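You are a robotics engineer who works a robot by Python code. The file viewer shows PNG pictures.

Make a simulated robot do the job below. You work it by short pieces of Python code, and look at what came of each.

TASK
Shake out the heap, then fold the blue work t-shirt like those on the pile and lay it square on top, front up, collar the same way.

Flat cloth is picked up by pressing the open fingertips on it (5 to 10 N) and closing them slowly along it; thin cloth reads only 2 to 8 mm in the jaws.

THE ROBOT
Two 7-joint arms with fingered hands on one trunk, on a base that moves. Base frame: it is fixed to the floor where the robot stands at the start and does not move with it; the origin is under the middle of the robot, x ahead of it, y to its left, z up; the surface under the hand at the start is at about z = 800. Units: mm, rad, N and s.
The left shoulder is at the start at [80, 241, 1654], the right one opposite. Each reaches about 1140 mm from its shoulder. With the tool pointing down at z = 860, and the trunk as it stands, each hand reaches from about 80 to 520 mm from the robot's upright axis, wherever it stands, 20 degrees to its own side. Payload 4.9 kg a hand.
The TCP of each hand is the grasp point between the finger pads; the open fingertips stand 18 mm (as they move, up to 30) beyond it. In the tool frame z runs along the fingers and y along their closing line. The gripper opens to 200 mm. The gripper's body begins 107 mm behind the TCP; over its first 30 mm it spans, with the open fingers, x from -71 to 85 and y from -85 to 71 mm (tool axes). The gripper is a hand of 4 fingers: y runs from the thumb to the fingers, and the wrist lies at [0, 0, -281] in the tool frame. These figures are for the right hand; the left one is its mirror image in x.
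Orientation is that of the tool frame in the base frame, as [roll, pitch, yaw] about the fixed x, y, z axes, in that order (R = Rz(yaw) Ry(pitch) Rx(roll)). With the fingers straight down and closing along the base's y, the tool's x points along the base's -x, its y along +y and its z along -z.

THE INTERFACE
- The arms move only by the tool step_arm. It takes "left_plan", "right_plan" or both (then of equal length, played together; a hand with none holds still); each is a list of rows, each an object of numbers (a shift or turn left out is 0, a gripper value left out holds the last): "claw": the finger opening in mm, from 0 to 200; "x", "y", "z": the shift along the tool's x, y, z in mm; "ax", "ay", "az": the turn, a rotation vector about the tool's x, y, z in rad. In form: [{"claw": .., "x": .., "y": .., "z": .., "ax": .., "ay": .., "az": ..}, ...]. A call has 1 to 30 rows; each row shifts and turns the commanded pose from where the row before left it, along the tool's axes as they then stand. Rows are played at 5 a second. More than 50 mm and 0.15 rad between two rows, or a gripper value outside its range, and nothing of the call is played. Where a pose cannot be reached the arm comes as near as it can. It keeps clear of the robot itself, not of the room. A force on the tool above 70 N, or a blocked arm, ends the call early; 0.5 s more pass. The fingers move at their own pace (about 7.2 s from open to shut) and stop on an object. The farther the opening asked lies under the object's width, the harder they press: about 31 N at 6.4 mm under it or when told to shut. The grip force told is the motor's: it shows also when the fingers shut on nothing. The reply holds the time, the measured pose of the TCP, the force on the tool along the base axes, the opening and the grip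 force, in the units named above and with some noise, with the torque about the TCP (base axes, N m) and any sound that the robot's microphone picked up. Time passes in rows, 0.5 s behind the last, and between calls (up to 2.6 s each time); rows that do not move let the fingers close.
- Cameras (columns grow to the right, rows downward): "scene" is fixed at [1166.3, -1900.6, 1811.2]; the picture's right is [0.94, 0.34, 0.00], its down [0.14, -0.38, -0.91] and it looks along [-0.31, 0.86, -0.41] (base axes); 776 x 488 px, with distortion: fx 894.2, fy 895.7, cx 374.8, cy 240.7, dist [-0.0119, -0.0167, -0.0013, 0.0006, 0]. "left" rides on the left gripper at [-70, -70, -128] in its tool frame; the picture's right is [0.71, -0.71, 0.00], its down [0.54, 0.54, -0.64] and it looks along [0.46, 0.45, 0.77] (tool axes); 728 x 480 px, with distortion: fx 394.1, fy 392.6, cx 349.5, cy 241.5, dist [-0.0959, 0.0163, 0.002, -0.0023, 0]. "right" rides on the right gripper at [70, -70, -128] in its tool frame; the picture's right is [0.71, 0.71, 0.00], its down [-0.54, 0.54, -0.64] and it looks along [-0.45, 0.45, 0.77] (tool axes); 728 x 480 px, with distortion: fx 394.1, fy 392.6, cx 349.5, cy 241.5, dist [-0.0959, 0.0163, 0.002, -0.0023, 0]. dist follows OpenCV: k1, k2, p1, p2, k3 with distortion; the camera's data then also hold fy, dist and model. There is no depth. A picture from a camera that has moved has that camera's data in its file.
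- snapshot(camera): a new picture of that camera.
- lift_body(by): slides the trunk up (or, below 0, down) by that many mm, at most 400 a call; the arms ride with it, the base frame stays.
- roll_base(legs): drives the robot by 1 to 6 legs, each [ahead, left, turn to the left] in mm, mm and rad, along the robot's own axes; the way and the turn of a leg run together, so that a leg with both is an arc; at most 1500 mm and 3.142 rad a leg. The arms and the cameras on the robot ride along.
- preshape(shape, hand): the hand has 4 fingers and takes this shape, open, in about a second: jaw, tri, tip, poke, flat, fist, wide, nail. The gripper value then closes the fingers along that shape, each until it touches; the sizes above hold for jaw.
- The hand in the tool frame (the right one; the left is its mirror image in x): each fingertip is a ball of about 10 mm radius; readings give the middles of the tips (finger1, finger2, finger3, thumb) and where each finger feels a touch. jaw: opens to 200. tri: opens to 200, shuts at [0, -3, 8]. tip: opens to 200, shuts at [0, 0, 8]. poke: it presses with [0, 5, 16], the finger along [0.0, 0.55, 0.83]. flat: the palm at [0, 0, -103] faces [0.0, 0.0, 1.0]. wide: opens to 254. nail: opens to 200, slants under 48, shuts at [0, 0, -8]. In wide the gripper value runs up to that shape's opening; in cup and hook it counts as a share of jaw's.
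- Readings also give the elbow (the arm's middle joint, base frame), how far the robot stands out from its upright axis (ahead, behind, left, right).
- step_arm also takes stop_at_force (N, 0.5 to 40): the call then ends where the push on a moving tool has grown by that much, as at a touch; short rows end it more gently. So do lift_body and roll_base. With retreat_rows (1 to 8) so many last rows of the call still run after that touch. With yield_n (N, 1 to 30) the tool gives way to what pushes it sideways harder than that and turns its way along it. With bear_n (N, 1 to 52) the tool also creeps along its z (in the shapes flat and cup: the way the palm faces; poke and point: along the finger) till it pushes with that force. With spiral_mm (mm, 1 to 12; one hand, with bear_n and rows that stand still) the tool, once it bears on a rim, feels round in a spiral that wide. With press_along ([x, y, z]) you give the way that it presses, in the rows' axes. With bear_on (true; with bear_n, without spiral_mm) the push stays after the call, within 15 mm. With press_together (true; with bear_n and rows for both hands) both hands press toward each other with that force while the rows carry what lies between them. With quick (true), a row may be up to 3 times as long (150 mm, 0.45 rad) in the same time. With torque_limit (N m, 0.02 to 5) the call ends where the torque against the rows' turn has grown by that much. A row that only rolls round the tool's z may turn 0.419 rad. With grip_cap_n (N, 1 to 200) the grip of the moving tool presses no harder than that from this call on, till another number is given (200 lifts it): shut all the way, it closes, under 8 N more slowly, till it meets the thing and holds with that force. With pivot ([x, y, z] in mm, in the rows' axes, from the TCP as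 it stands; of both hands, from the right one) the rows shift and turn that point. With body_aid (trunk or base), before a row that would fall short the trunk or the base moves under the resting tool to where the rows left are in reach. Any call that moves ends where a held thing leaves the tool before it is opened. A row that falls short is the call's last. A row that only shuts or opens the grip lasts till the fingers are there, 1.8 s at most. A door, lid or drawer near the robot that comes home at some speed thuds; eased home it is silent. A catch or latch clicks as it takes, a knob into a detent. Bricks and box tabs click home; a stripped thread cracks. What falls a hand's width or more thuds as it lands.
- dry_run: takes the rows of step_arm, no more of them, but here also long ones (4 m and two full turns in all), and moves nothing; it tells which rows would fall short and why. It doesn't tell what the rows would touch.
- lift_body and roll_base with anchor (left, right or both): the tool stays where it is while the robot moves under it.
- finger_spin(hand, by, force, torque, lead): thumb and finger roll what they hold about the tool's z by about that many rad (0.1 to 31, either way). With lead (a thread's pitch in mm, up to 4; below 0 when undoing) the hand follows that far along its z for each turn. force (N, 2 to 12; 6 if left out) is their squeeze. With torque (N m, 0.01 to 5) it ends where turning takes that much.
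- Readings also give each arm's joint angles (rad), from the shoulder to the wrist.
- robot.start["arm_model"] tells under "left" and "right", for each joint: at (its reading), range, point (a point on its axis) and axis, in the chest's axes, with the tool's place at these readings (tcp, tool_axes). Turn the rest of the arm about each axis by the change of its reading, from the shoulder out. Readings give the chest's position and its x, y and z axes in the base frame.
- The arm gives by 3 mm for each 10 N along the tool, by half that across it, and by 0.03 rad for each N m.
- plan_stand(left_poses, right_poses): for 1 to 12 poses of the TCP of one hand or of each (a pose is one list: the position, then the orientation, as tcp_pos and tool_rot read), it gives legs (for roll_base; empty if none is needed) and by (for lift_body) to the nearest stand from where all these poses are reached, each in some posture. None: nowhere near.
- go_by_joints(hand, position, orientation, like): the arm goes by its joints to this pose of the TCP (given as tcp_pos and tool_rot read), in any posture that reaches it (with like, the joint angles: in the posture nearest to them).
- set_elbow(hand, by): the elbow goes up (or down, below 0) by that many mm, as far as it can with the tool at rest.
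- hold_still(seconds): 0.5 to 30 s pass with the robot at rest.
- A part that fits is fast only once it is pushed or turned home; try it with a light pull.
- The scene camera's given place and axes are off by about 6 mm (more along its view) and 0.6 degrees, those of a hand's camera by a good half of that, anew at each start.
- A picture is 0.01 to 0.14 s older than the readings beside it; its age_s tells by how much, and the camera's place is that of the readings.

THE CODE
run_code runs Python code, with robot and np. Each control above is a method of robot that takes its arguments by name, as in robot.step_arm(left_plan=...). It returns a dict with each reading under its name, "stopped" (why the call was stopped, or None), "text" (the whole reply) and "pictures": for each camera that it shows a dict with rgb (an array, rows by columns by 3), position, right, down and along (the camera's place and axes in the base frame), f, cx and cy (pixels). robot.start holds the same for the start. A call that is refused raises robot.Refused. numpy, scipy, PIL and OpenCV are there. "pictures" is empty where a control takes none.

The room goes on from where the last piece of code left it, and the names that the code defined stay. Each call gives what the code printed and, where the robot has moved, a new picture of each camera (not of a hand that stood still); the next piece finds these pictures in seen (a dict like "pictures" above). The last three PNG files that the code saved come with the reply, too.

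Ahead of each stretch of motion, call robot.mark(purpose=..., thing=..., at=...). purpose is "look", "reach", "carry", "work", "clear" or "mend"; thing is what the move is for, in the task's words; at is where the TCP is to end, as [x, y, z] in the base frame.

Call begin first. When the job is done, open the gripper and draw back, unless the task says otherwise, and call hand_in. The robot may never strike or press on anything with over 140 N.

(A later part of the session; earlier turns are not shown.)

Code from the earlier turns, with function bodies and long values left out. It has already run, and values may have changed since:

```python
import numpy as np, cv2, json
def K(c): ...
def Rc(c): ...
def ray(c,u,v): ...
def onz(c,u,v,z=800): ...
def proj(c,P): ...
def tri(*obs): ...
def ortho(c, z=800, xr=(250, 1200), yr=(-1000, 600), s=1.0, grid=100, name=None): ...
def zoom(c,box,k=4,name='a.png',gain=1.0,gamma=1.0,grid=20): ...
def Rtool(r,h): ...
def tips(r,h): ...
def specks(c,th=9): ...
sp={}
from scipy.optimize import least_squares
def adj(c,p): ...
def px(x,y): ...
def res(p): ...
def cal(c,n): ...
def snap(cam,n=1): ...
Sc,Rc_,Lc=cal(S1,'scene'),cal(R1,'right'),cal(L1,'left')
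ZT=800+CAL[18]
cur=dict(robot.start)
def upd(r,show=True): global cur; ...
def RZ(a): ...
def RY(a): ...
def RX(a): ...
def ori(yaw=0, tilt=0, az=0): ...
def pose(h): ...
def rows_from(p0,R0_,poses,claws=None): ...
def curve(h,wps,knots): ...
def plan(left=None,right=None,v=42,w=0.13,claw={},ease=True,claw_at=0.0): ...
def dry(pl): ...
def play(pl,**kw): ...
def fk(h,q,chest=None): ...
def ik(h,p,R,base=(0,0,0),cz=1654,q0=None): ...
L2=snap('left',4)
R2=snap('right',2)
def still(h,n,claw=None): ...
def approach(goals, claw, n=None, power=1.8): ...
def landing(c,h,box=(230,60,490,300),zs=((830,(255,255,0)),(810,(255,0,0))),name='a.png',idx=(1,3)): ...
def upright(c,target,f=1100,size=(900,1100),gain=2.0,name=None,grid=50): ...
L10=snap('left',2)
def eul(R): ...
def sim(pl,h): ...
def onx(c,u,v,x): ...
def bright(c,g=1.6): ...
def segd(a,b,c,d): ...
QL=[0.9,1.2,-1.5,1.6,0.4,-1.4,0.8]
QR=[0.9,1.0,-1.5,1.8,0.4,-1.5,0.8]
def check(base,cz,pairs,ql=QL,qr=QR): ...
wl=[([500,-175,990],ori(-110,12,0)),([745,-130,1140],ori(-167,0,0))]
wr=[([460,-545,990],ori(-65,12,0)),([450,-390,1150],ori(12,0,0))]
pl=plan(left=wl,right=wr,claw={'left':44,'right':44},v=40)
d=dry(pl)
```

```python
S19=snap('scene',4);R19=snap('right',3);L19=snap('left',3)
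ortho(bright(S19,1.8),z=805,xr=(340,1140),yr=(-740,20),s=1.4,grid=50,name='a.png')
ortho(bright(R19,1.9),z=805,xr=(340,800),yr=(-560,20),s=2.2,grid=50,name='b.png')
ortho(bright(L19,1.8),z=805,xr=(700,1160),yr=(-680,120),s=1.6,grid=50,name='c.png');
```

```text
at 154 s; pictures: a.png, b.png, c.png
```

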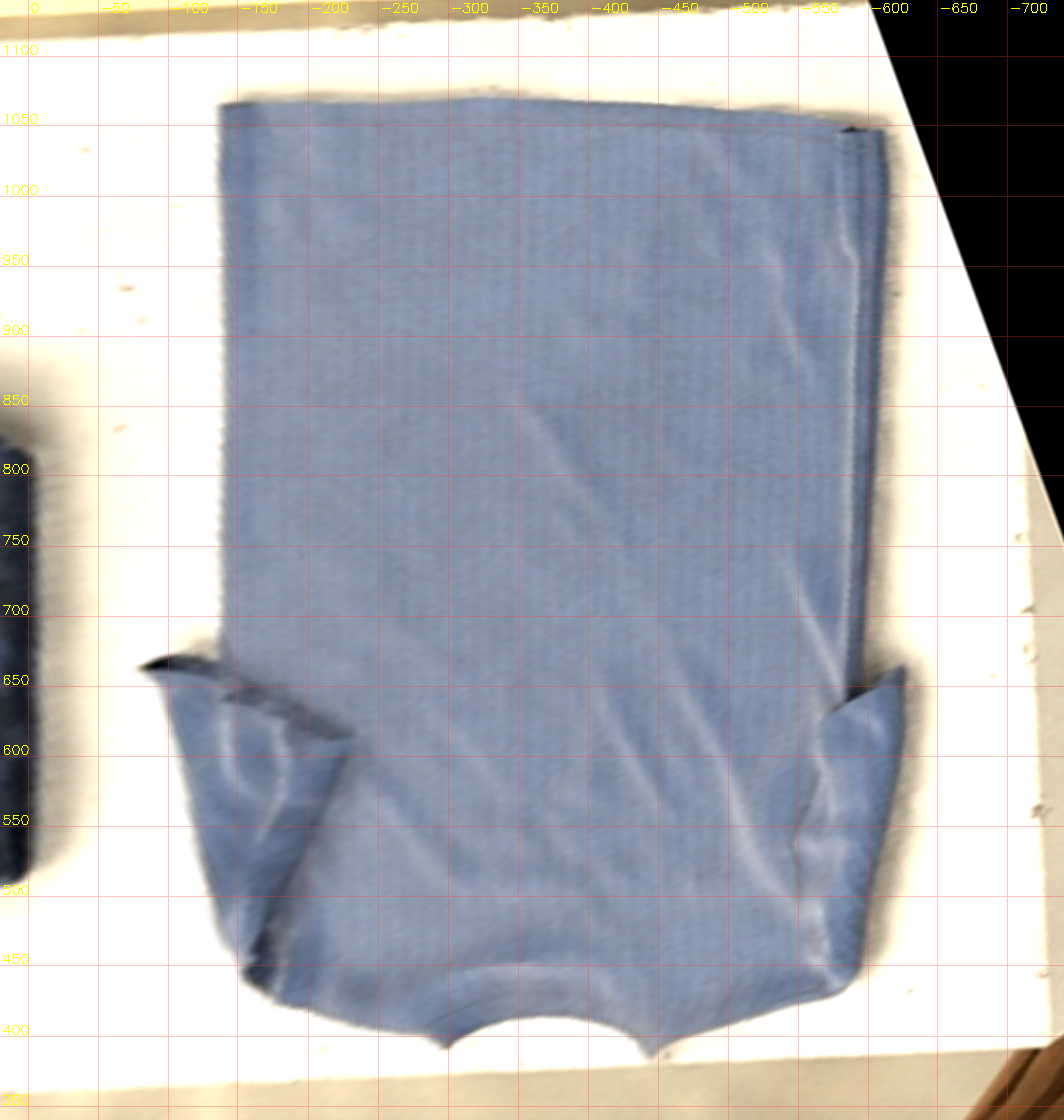

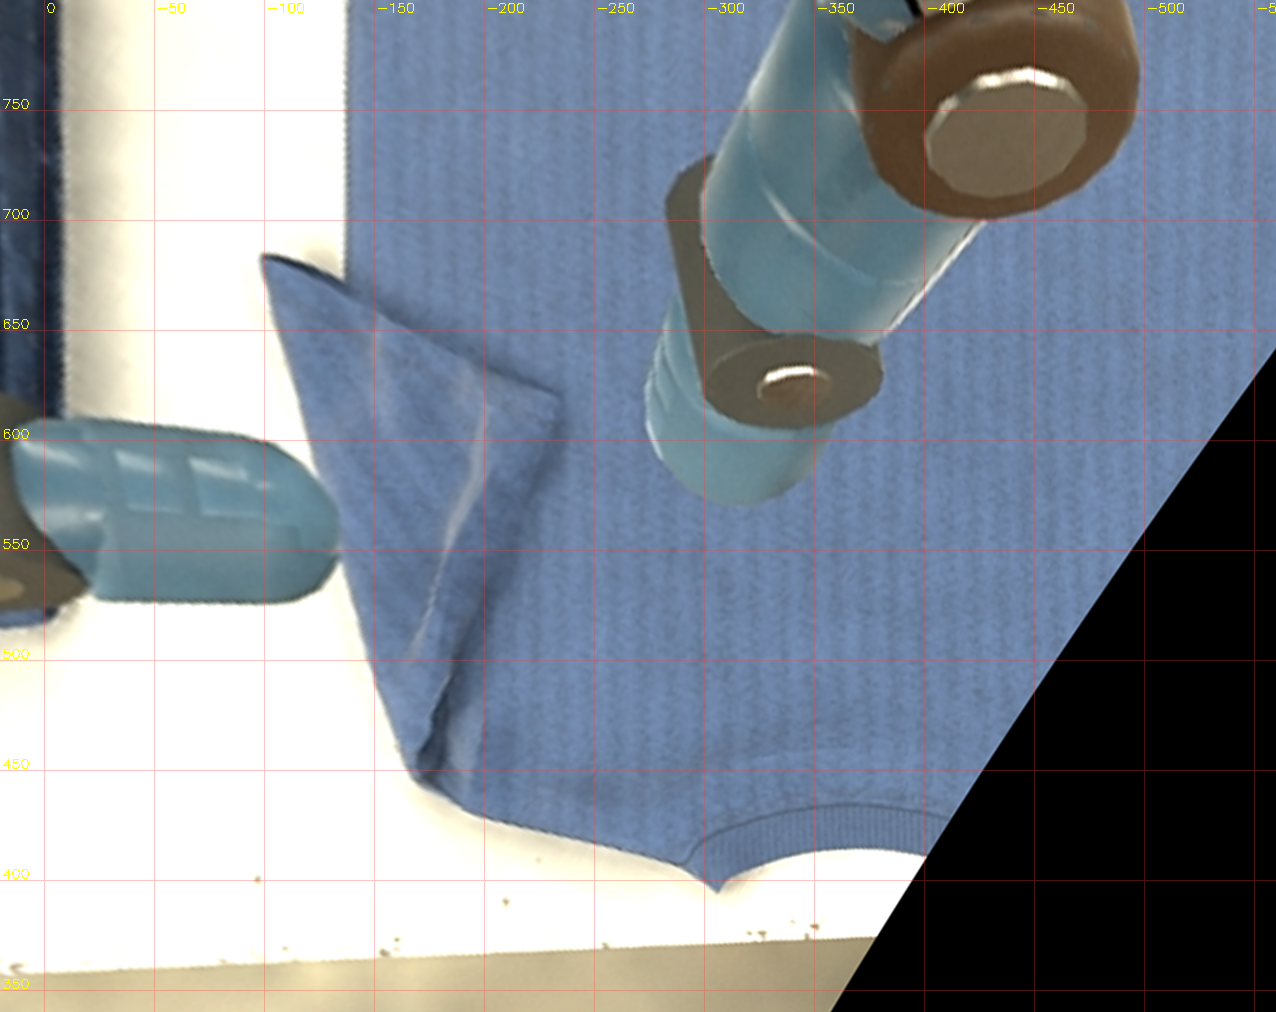

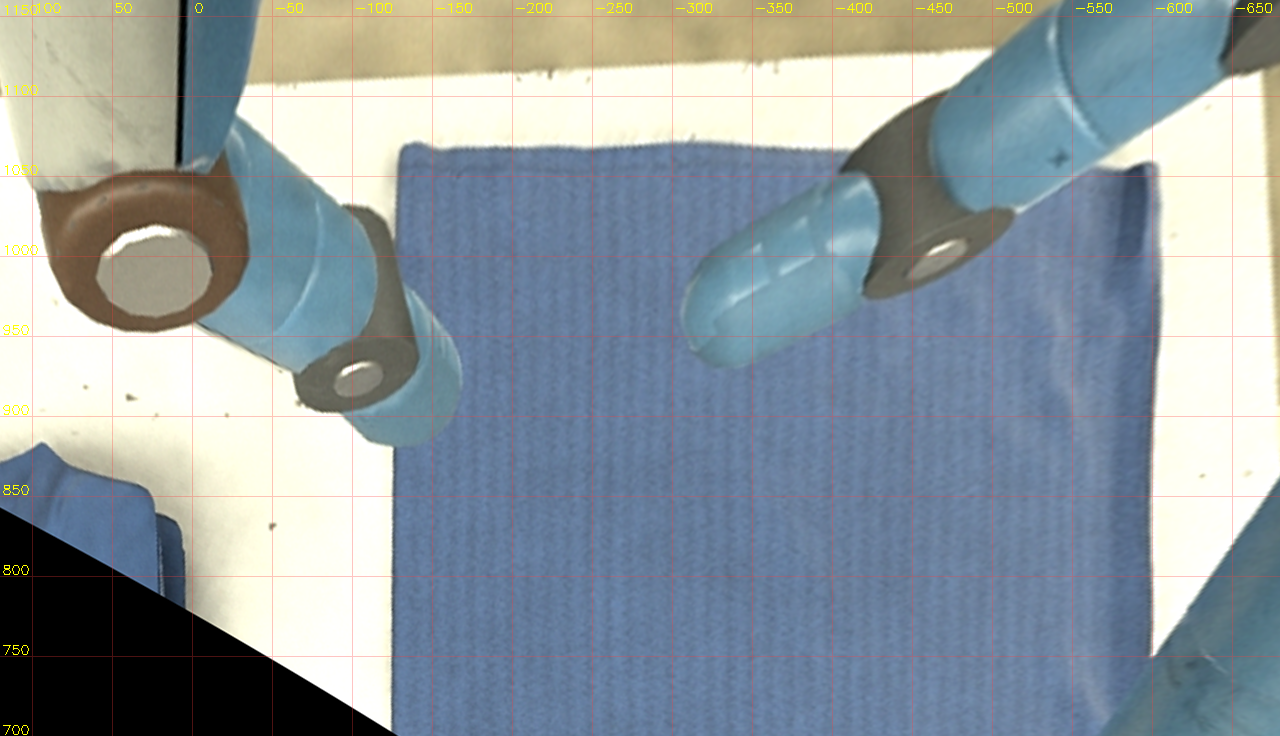

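```python
ref=np.array([onz(Sc,u,v,ZT) for u,v,s in sp['S'][0]]+[onz(Rc_,u,v,ZT) for u,v,s in sp['R'][0]])
def match(c,tol=22):
    s=specks(c,10); out=[]
    for u,v,_ in s:
        w=onz(c,u,v,ZT); dd=np.linalg.norm(ref-w,axis=1); i=dd.argmin()
        if dd[i]<tol and 370<w[0]<1100: out.append((u,v,i,w,ref[i]-w))
    return out
for n,c in(('L1',Lc),('L2',L2),('L19',L19),('R19',R19),('L10',L10),('R2',R2)):
    print(n)
    for u,v,i,w,e in match(c): print('  ',round(u),round(v),w[:2],e[:2])
```

```text
L1
   721 49 [ 391.2 -206.2] [-2.4 -0.4]
   470 225 [384.2 145.2] [ 0.1 -0.2]
L2
   598 93 [ 549.  -466.7] [-1.8 -0.5]
   456 321 [ 391.4 -212.1] [-2.5  3.9]
   385 355 [ 401.  -100.3] [-1.8  6.3]
L19
   448 68 [832.1 -49.6] [  1.6 -11.8]
   565 83 [919.4  67.4] [  1.8 -12.2]
   526 89 [901.9  23.1] [  1.2 -12.1]
   542 90 [913.   39.9] [  2.1 -12.1]
   491 106 [901.9 -21.2] [  1.4 -12.7]
   134 275 [ 863.5 -633.6] [ -1.4 -16. ]
R19
   463 129 [ 390.  -208.7] [-1.   0.6]
   487 194 [400.2 -95.4] [-1.   1.3]
   540 284 [385.4 144.6] [-1.1  0.5]
   272 312 [835.1 -61.6] [-1.4  0.2]
   236 321 [913.2 -79. ] [-1.8  0.5]
   198 328 [ 994.8 -101.7] [-1.1  0.1]
   231 328 [935.8 -67.4] [-1.9  0.2]
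   254 331 [905.  -34.4] [-1.4  0.4]
   270 348 [916.5  26.8] [-1.3  0.8]
   208 350 [1034.1  -37.1] [-2.   0.8]
L10
   423 20 [1040.1 -548.6] [-0.9 -1.7]
   384 29 [1081.3 -484.1] [-0.9 -1.7]
   492 32 [ 930.6 -617.5] [-1.2 -0.5]
   542 32 [ 865.5 -678.9] [-1.7  0.6]
   395 37 [1053.  -487.6] [-1.  -1.4]
   532 43 [ 863.6 -650.1] [-1.4  0.4]
   481 47 [ 922.3 -580.7] [-1.1  0.1]
   464 56 [ 930.1 -547. ] [-0.7 -0.2]
   397 60 [1013.3 -456.6] [-0.3 -0.5]
   376 82 [1006.  -399.6] [-0.5 -0.7]
   323 84 [1077.9 -326.9] [-0.3 -1.2]
   374 109 [ 967.5 -361.4] [-0.2 -0.3]
   391 149 [ 887.5 -329.9] [ 0.3 -0.5]
   361 155 [ 916.1 -284.3] [ 0.5 -0.3]
   261 194 [ 991.  -100.4] [ 2.1 -0.8]
   224 202 [1030.5  -34.5] [ 1.8 -1.6]
   719 225 [ 431.4 -630.8] [-0.6  3.8]
   266 229 [931.9 -66.4] [ 1.7 -0.1]
   262 253 [901.1 -32.9] [ 2.2 -1.1]
   199 263 [973.   75.2] [ 2.2 -0.5]
   245 269 [901.   11.5] [ 2.1 -0.5]
   235 271 [912.5  28.2] [ 2.6 -0.4]
   222 278 [919.1  55.9] [ 2.1 -0.7]
R2
   378 247 [ 657. -689.] [-0.7  2.7]
   480 248 [ 577.3 -607.5] [-0.8  2.7]
   501 266 [ 575.6 -565.4] [-0.8  3.2]
   532 290 [ 569.3 -499.5] [-1.  3.]
   269 332 [ 863.9 -681.2] [-0.1  2.8]
   286 340 [ 862.6 -652.4] [-0.5  2.7]
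   433 366 [ 759.3 -454.2] [-0.7  3.1]
   275 368 [ 929.7 -620.2] [-0.3  2.3]
   297 375 [ 921.4 -584.1] [-0.2  3.5]
   310 385 [ 930.  -549.8] [-0.6  2.7]
at 154 s; pictures: none, as the robot has not moved
```

```python
EX={}
for name,cams in(('left',(Lc,L2,L19,L10)),('right',(Rc_,R19,R2))):
    obs=[(c,u,v,ref[i],1/np.sqrt(len(M))) for c in cams for M in [match(c)] for u,v,i,w,e in M]
    def f(p): return np.r_[np.concatenate([wt*(onz(adj(c,p),u,v,ZT)-w)[:2] for c,u,v,w,wt in obs]),p[:3]/0.012,p[3:]/4]
    s=least_squares(f,np.zeros(6),x_scale=[.01]*3+[5]*3); EX[name]=s.x; print(name,np.round(s.x,4).tolist())
    for c in cams: print('  ',np.mean([(onz(adj(c,s.x),u,v,ZT)-w)[:2] for cc,u,v,w,wt in obs if cc is c],0))
_cal=cal
def cal(c,n): c=_cal(c,n); return adj(c,EX[n]) if n in EX else c
robot.mark(purpose="reach",thing="blue work t-shirt (left side: sleeve and hem corner)",at=[1025,-160,820])
r=upd(robot.roll_base(legs=[[110,150,-0.22]]))
```

```text
left [-0.0039, -0.0013, 0.0003, -4.33, 5.087, -0.7283]
   [0.1 3.2]
   [0.6 1.7]
   [-0.3  9.1]
   [0.6 3.8]
right [-0.0032, -0.0004, 0.0004, 0.9939, 2.2661, -1.2229]
   [-0.6  0.8]
   [0.2 0.2]
   [ 0.3 -1.1]
t 156.3 stopped: None base [148.0, -285.9, -0.222] chest z 1523.0
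  left [918.8, -157.0, 1139.0] [3.142, 0.002, 0.012] F [2.2, -4.4, -1.0] open 42.5 grip 0.1 q [0.86, 1.489, -1.705, 1.639, 1.475, -1.44, -0.546]
  right [575.3, -346.5, 1150.0] [3.138, -0.005, 3.135] F [0.7, -1.0, -1.1] open 43.2 grip 0.1 q [0.424, 1.274, -1.637, 2.246, 1.295, -1.7, 0.026]
at 156 s; pictures: scene, right, left
```

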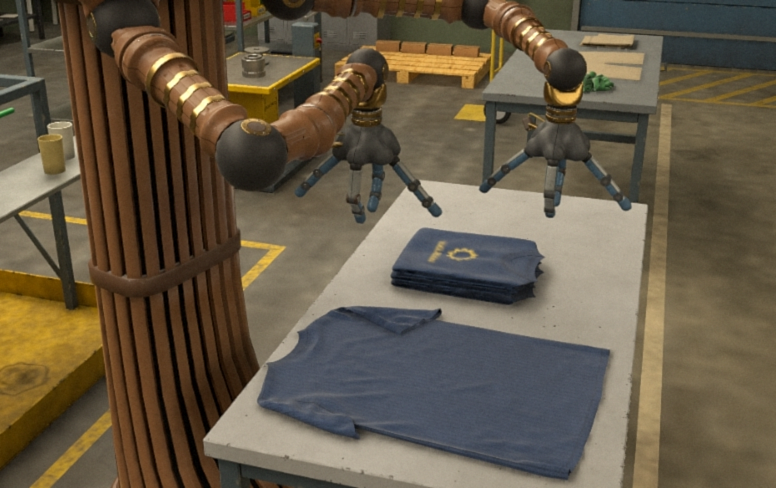

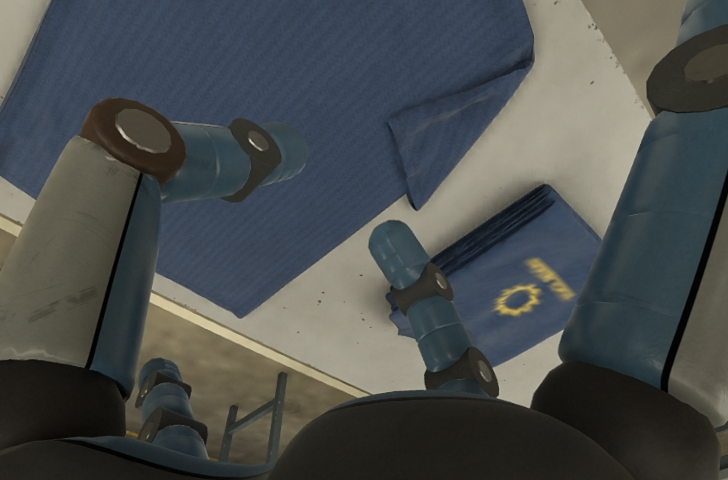

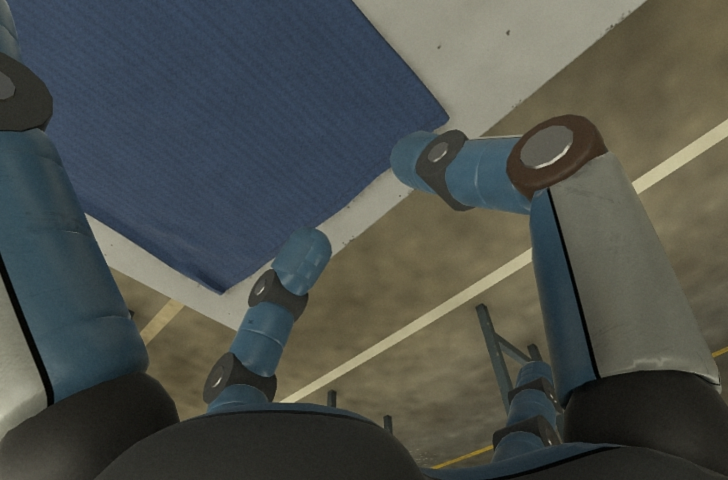

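```python
r=upd(robot.lift_body(by=-205))
R20=snap('right',3);L20=snap('left',3)
ortho(bright(R20,1.9),z=807,xr=(400,760),yr=(-380,20),s=2.6,grid=50,name='b.png')
ortho(bright(L20,1.8),z=805,xr=(850,1150),yr=(-420,-20),s=2.6,grid=50,name='c.png');
```

```text
t 159.4 stopped: None base [147.7, -286.1, -0.222] chest z 1318.9
  left [917.3, -157.3, 935.5] [3.142, 0.0, 0.012] F [3.3, -0.4, -1.5] open 42.5 grip 0.1 q [0.859, 1.489, -1.705, 1.635, 1.475, -1.44, -0.548]
  right [573.7, -347.5, 946.3] [3.138, -0.004, 3.135] F [0.8, 0.1, 0.6] open 43.2 grip 0.1 q [0.424, 1.274, -1.637, 2.243, 1.295, -1.7, 0.024]
at 159 s; pictures: scene, right, left, b.png, c.png
```

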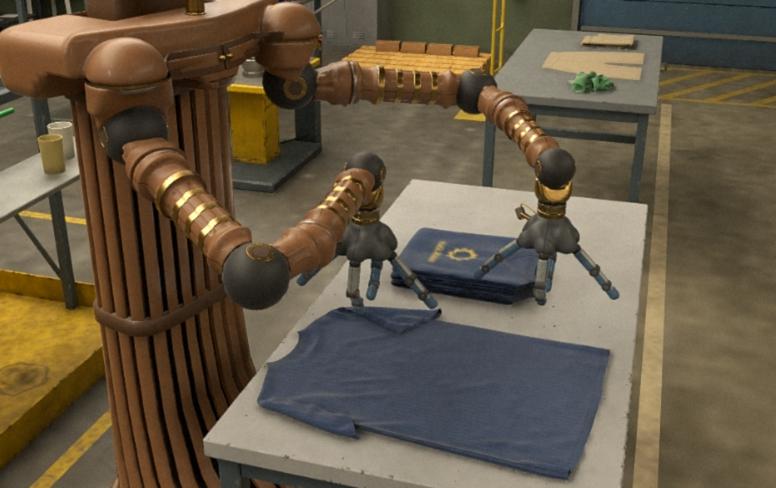

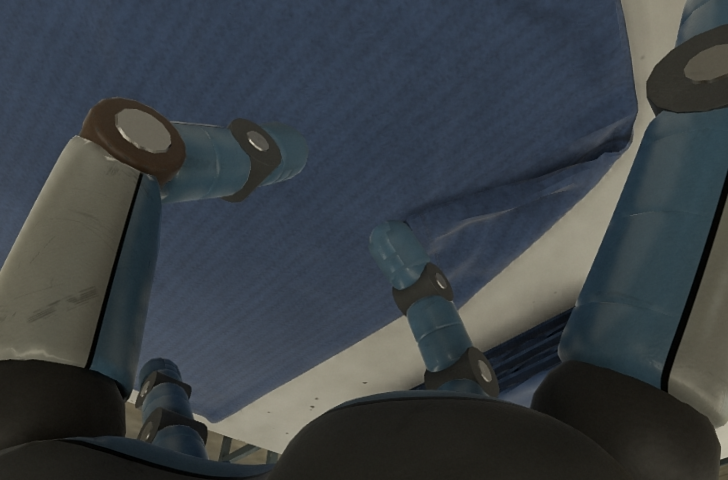

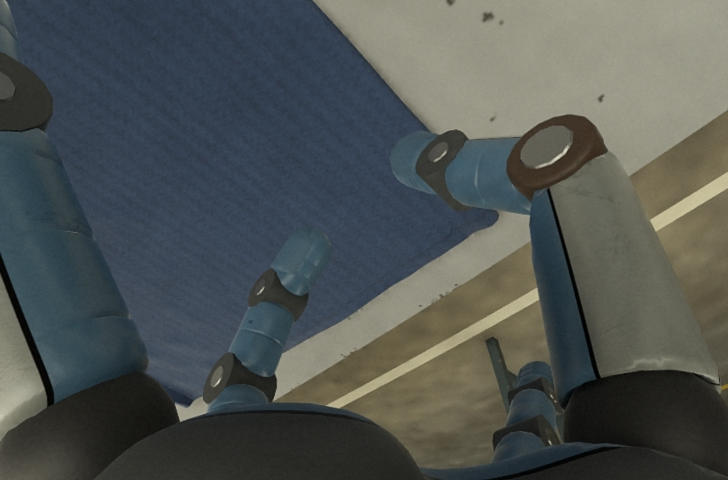

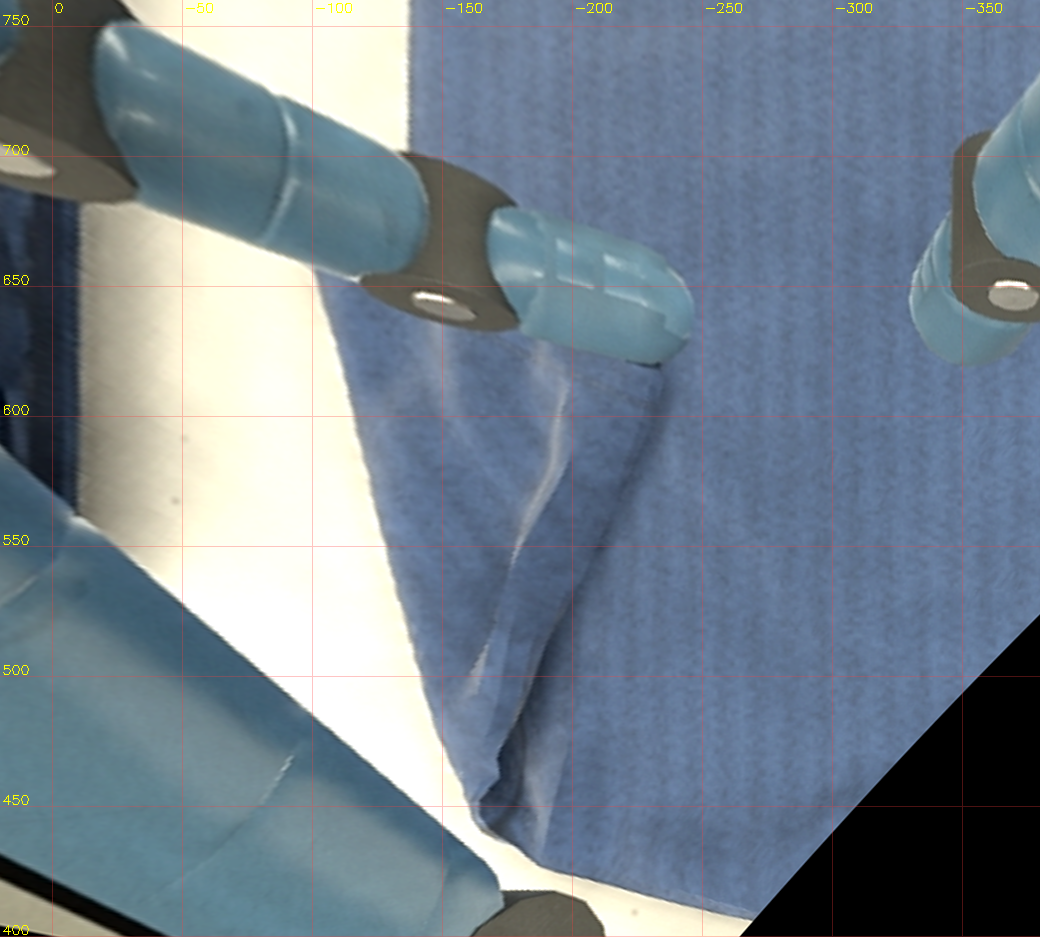

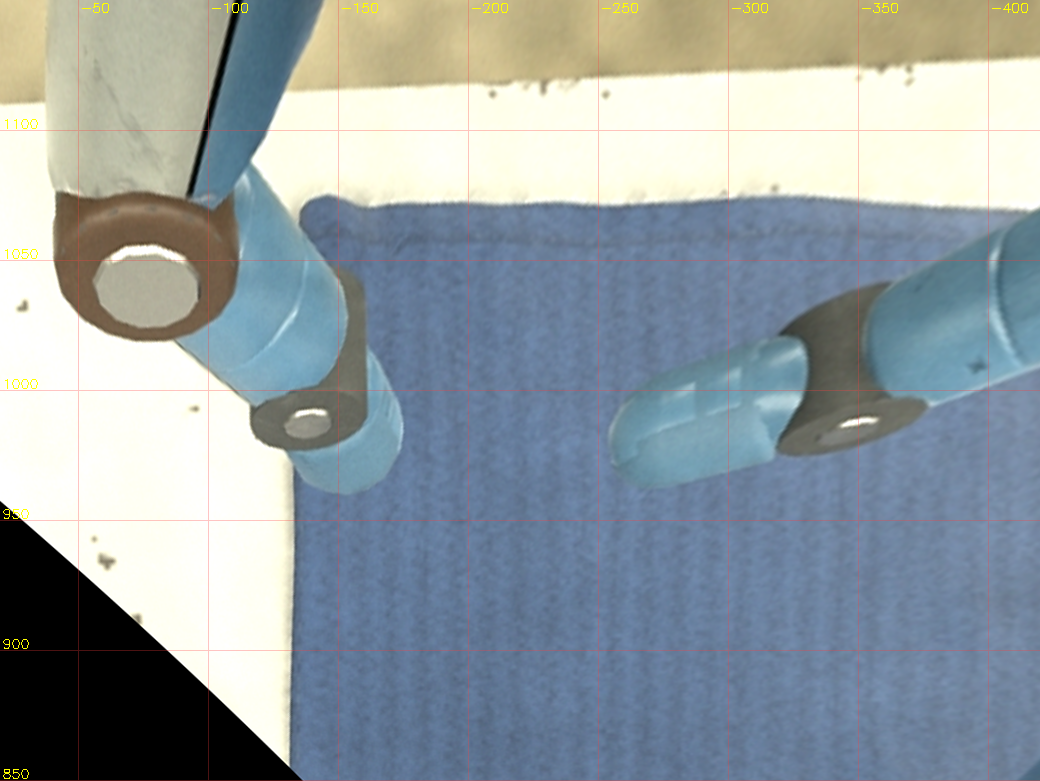

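```python
gl=([1032,-155,834],ori(-180)); gr=([505,-164,840],ori(12))
pl=plan(left=[([1020,-155,880],gl[1]),gl],right=[([512,-180,890],gr[1]),gr],claw={'left':30,'right':30},v=30); d=dry(pl)
if 'every row is in reach' in d['text']:
    r=play(pl)
    landing(snap('left',2),'left',zs=((808,(255,0,0)),),name='a.png'); landing(snap('right',2),'right',zs=((810,(255,0,0)),),name='b.png')
```

```text
10 rows: every row is in reach
left fingertips at the last pose, as now bent (base frame): [[886.0, -156.0, 848.0], [1032.0, -187.0, 826.0], [1178.0, -155.0, 847.0], [1032.0, -123.0, 826.0]]
right fingertips at the last pose, as now bent (base frame): [[362.0, -194.0, 852.0], [499.0, -133.0, 830.0], [648.0, -133.0, 852.0], [512.0, -195.0, 831.0]]
t 162.6 stopped: None base [147.7, -286.1, -0.222] chest z 1318.8
  left [1032.0, -155.3, 833.2] [-3.14, -0.002, 0.003] F [1.2, -2.7, -0.5] open 30.2 grip 0.1 q [0.628, 1.36, -1.724, 1.077, 1.449, -1.333, -0.867]
  right [505.1, -163.6, 839.4] [-3.138, -0.002, -2.934] F [1.3, -0.4, 2.0] open 29.8 grip 0.2 q [-0.035, 1.15, -1.747, 2.002, 1.114, -1.599, 0.068]
at 163 s; pictures: scene, right, left, a.png, b.png
```

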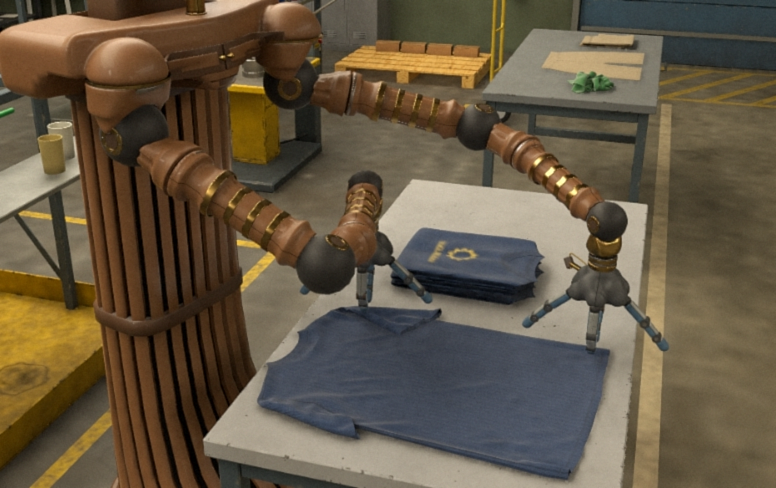

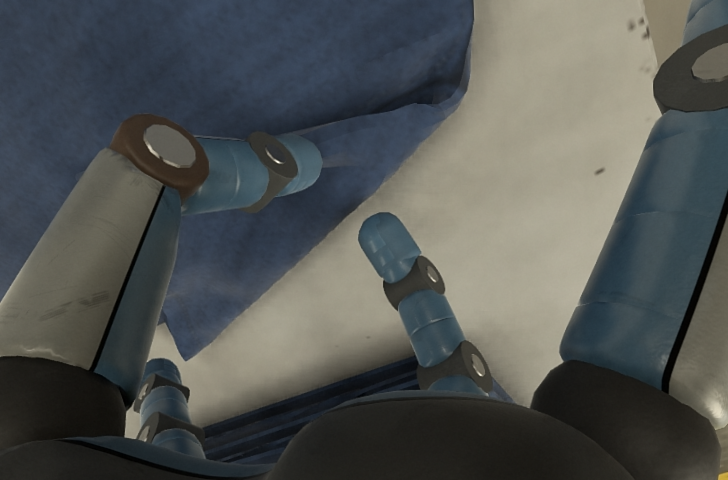

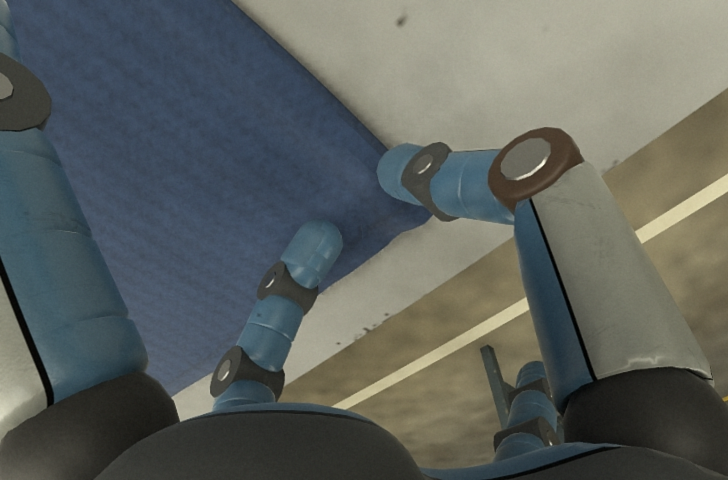

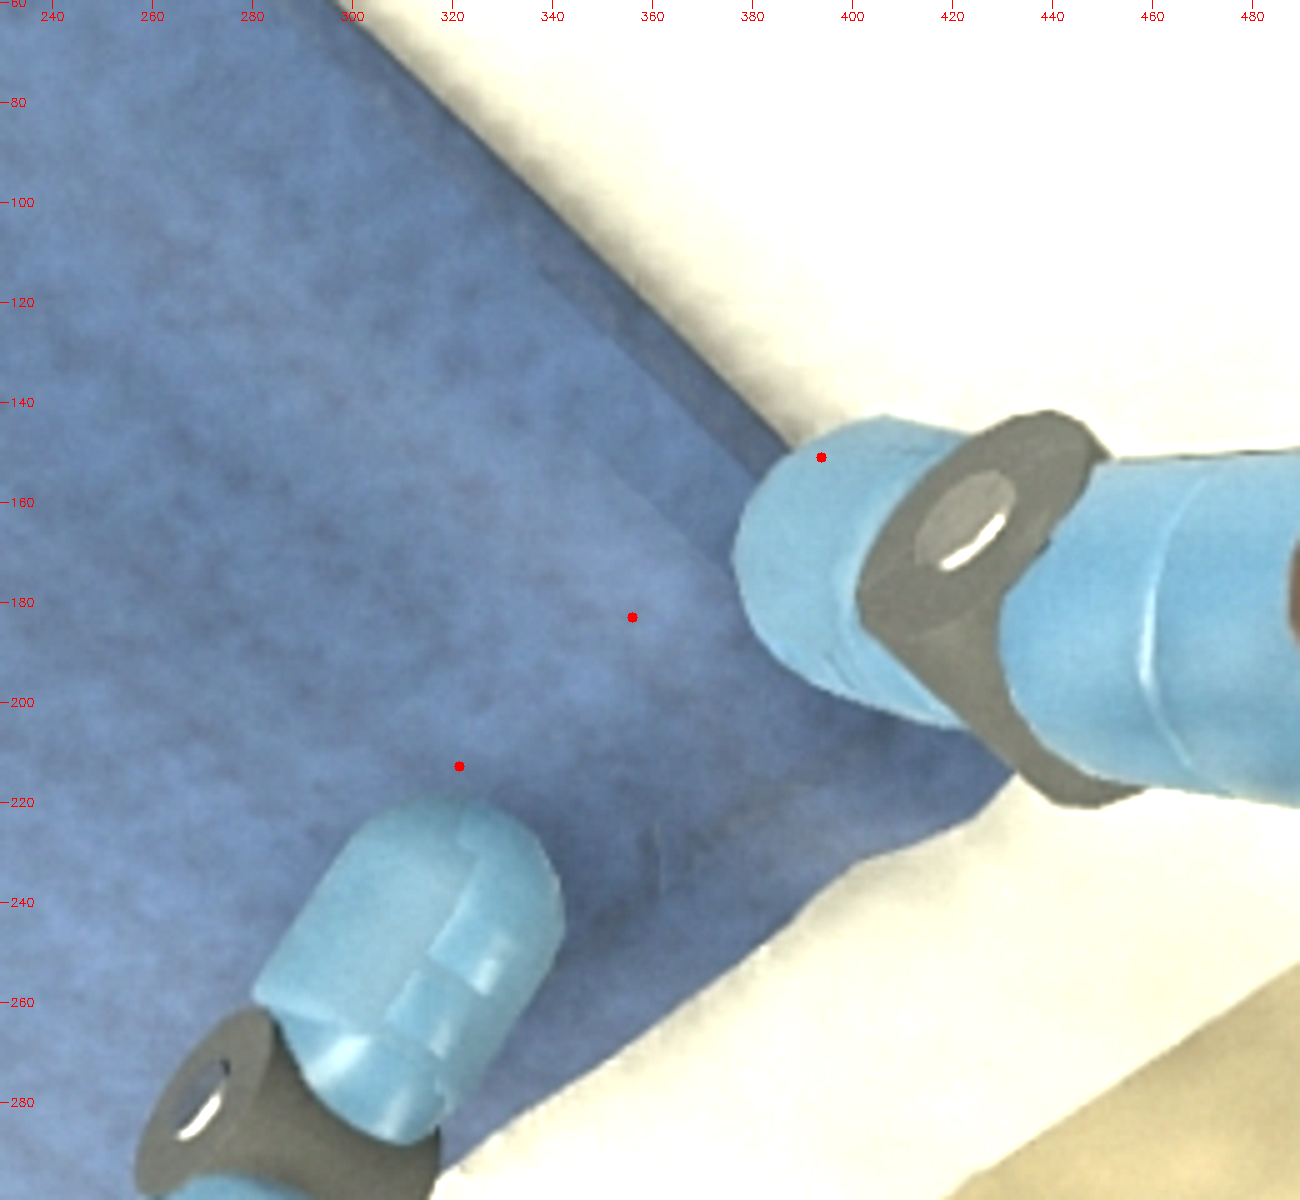

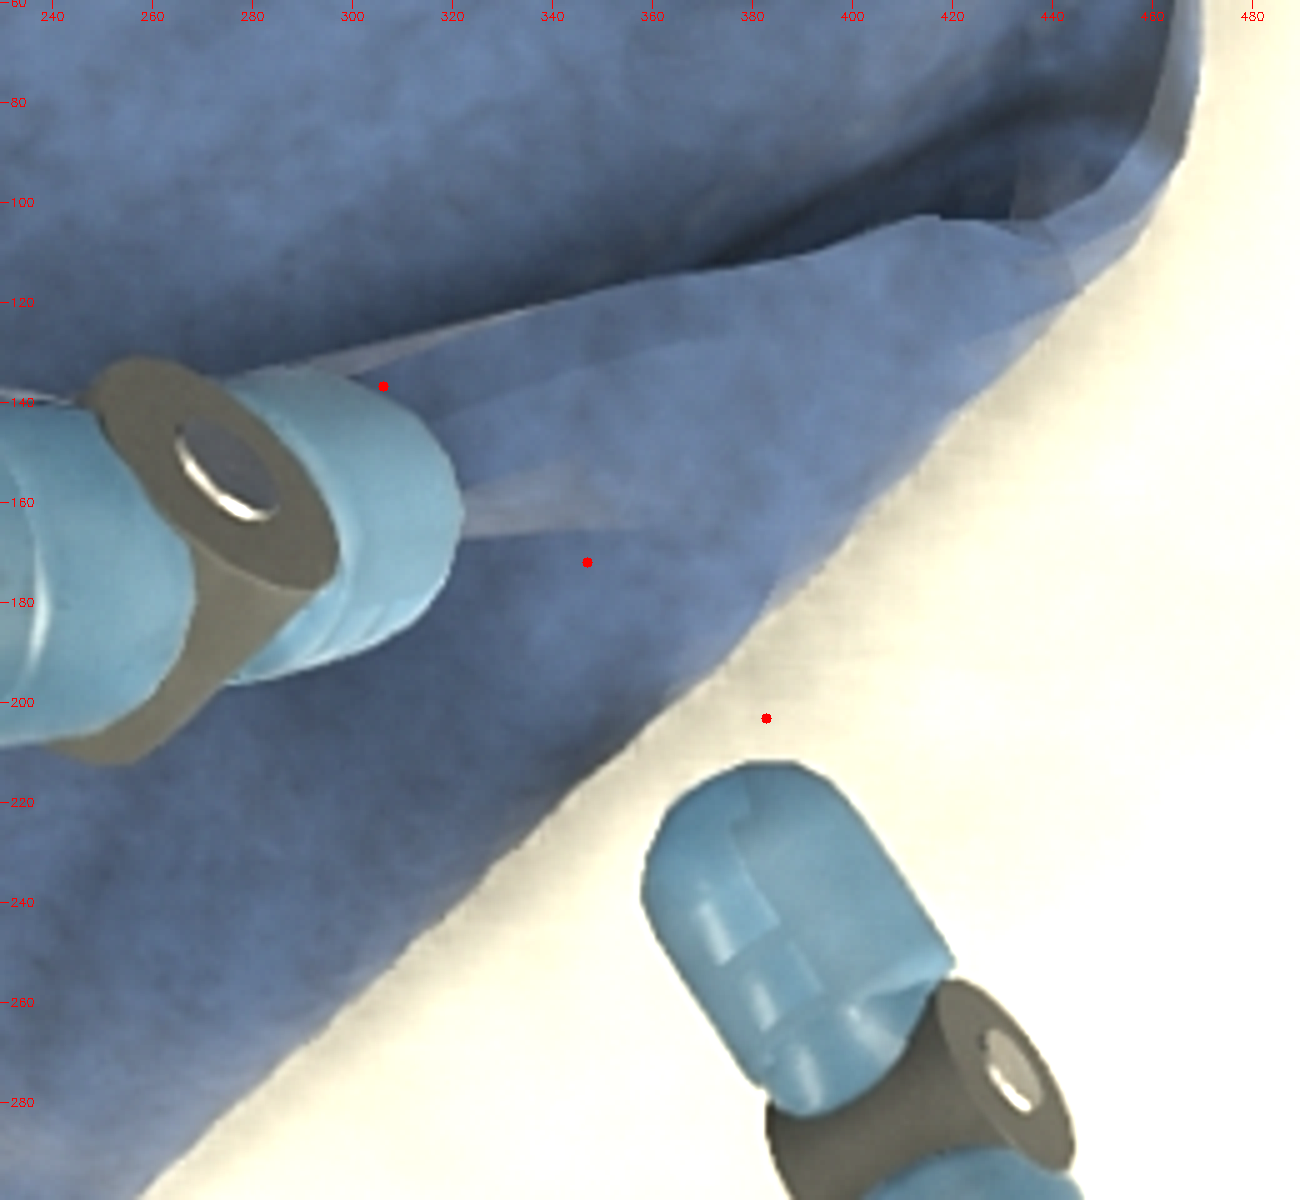

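```python
robot.mark(purpose="work",thing="blue work t-shirt (pinch the left side)",at=[1032,-157,822])
def pinch_rows(o,dz,dy):
    n=max(2,int(round(o/6)))
    return [dict(z=dz/2,claw=o),dict(z=dz/2,claw=o)]+[dict(claw=o)]*4+[dict(y=dy/n,claw=o*(1-(i+1)/n)) for i in range(n)]+[dict(claw=0)]*2
r=upd(robot.step_arm(left_plan=pinch_rows(30,8,4),right_plan=pinch_rows(30,11,-4),bear_n=7))
print(cur['left_fingertips'],cur['right_fingertips'],r.get('left_mean force'),r.get('right_mean force'))
```

```text
t 169.4 stopped: None base [147.7, -286.0, -0.222] chest z 1318.9
  left [1032.7, -158.3, 815.3] [-3.138, 0.002, 0.003] F [1.8, 0.9, 7.8] open 15.5 grip 31.2 q [0.607, 1.33, -1.719, 1.031, 1.429, -1.323, -0.885]
  right [506.1, -166.4, 817.5] [-3.138, 0.002, -2.934] F [-0.2, 2.2, 7.5] open 14.0 grip 31.4 q [-0.023, 1.127, -1.778, 1.979, 1.079, -1.574, 0.049]
  > left_touch: [-, -, -, [1.0, -10.3, 14.8]]
[[-121.0, 0.4, 3.9], [0.0, 7.7, 3.4], [115.0, 0.2, 6.1], [0.3, -9.2, 3.5]] [[115.4, 0.3, 5.5], [0.3, 9.7, 4.2], [-117.8, 0.4, 4.4], [0.3, -7.9, 3.4]] [1.69, 0.85, 7.27] [-0.16, 2.07, 7.43]
at 170 s; pictures: scene, right, left
```

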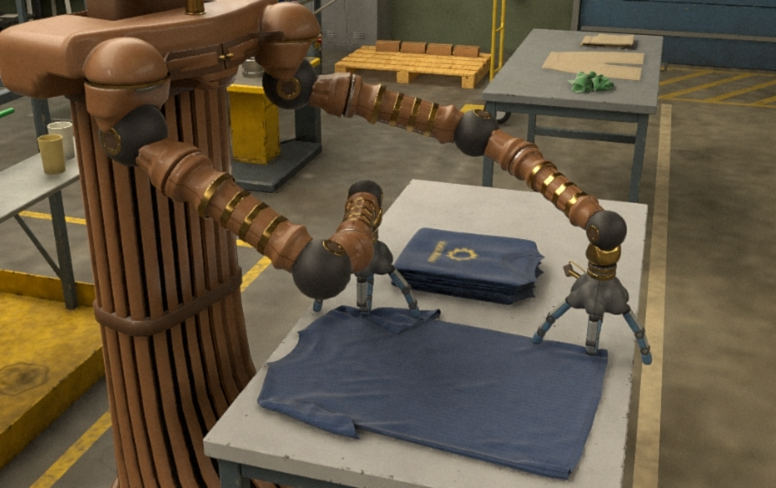

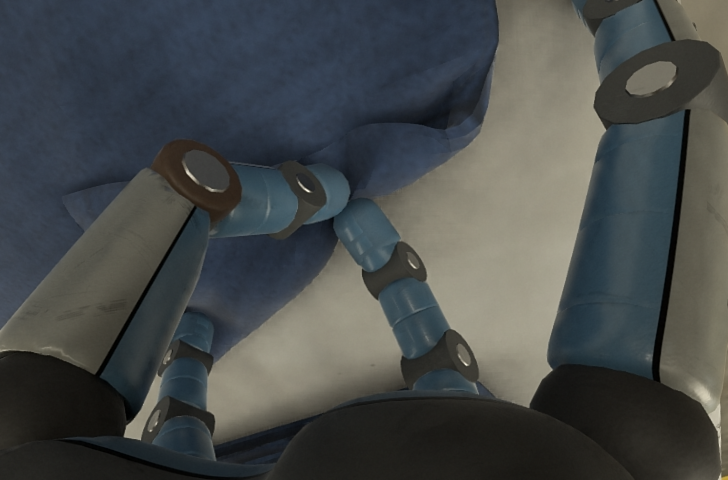

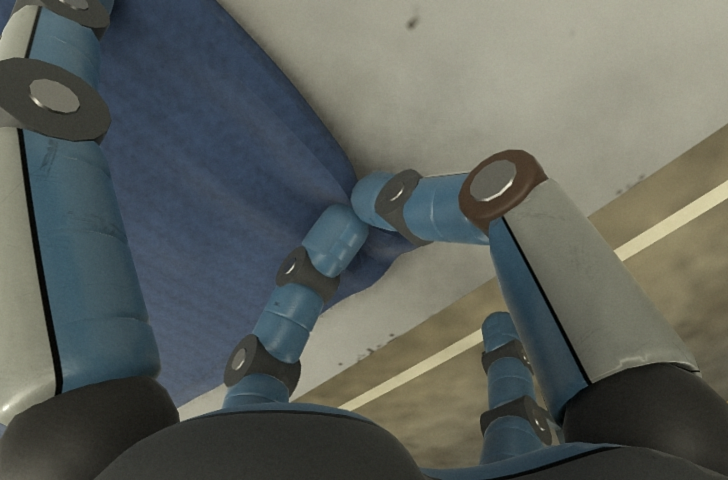

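```python
robot.mark(purpose="work",thing="blue work t-shirt (fold the left side in)",at=[1033,-310,830])
r=play(plan(left=[([1033,-162,840],None),([1034,-185,868],ori(-180,4,90))],right=[([506,-170,840],None),([505,-191,866],ori(8,4,90))],v=14))
```

```text
t 171.4 stopped: None base [147.7, -286.1, -0.222] chest z 1318.8
  left [1032.8, -186.1, 864.2] [-3.079, 0.0, -0.004] F [2.4, -1.3, -2.5] open 15.0 grip 30.7 q [0.562, 1.389, -1.695, 1.072, 1.419, -1.417, -0.813]
  right [505.7, -191.9, 863.9] [3.07, 0.005, -2.998] F [-0.1, 1.7, -0.2] open 14.0 grip 31.5 q [0.093, 1.136, -1.733, 2.119, 1.101, -1.595, 0.103]
at 172 s; pictures: scene, right, left
```

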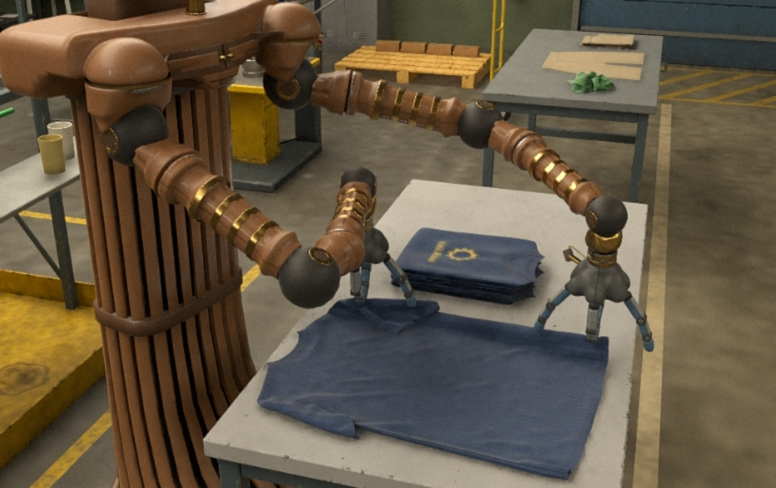

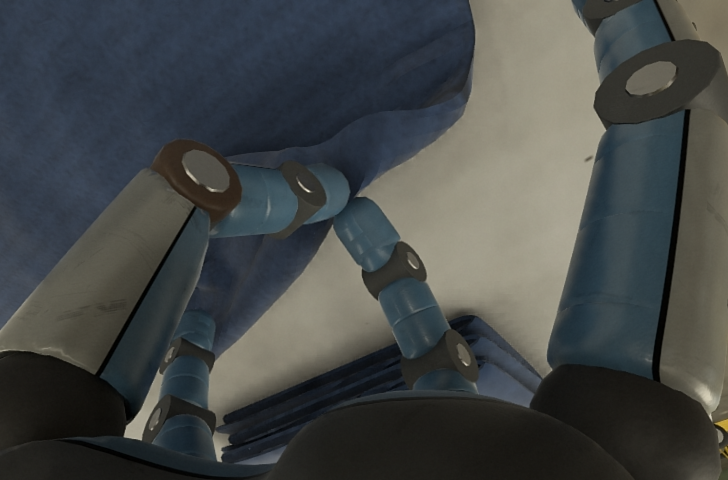

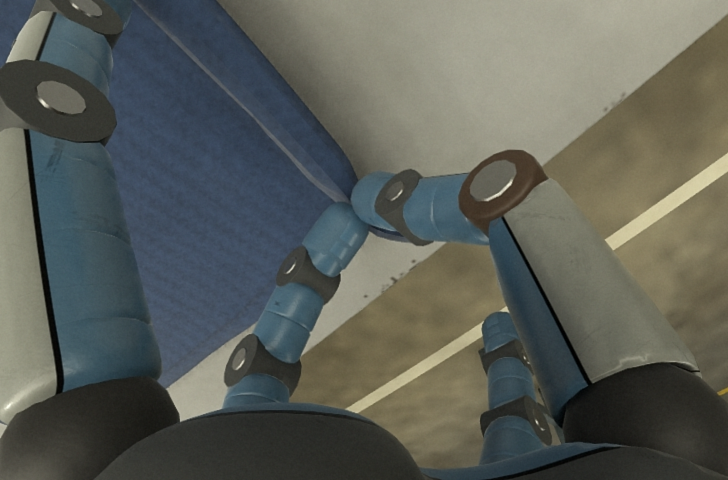

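```python
pl=plan(left=[([1035,-235,892],ori(-180,9,90)),([1035,-285,875],ori(-180,14,90)),([1034,-312,845],ori(-180,17,90))],
        right=[([503,-238,886],ori(0,10,90)),([502,-283,872],ori(-6,18,90)),([502,-309,846],ori(-9,22,81))],v=14); d=dry(pl)
if 'every row is in reach' in d['text']:
    r=play(pl)
    S21=snap('scene',3); ortho(bright(S21,1.8),z=810,xr=(340,1140),yr=(-740,20),s=1.4,grid=50,name='a.png')
```

```text
13 rows: every row is in reach
left fingertips at the last pose, as now bent (base frame): [[919.0, -310.0, 839.0], [1035.0, -318.0, 840.0], [1150.0, -310.0, 840.0], [1035.0, -301.0, 844.0]]
right fingertips at the last pose, as now bent (base frame): [[387.0, -288.0, 840.0], [503.0, -299.0, 845.0], [616.0, -325.0, 840.0], [500.0, -316.0, 838.0]]
t 176.2 stopped: None base [147.7, -286.1, -0.222] chest z 1318.4
  left [1035.0, -311.1, 844.9] [-2.84, -0.002, 0.0] F [2.8, -1.9, -2.8] open 15.0 grip 31.3 q [0.112, 1.368, -1.73, 0.614, 1.356, -1.515, -0.796]
  right [501.1, -309.2, 845.3] [2.759, 0.004, 2.983] F [-0.5, 0.1, 2.1] open 14.0 grip 31.3 q [0.733, 1.033, -1.984, 2.391, 0.874, -1.33, 0.094]
at 176 s; pictures: scene, right, left, a.png
```

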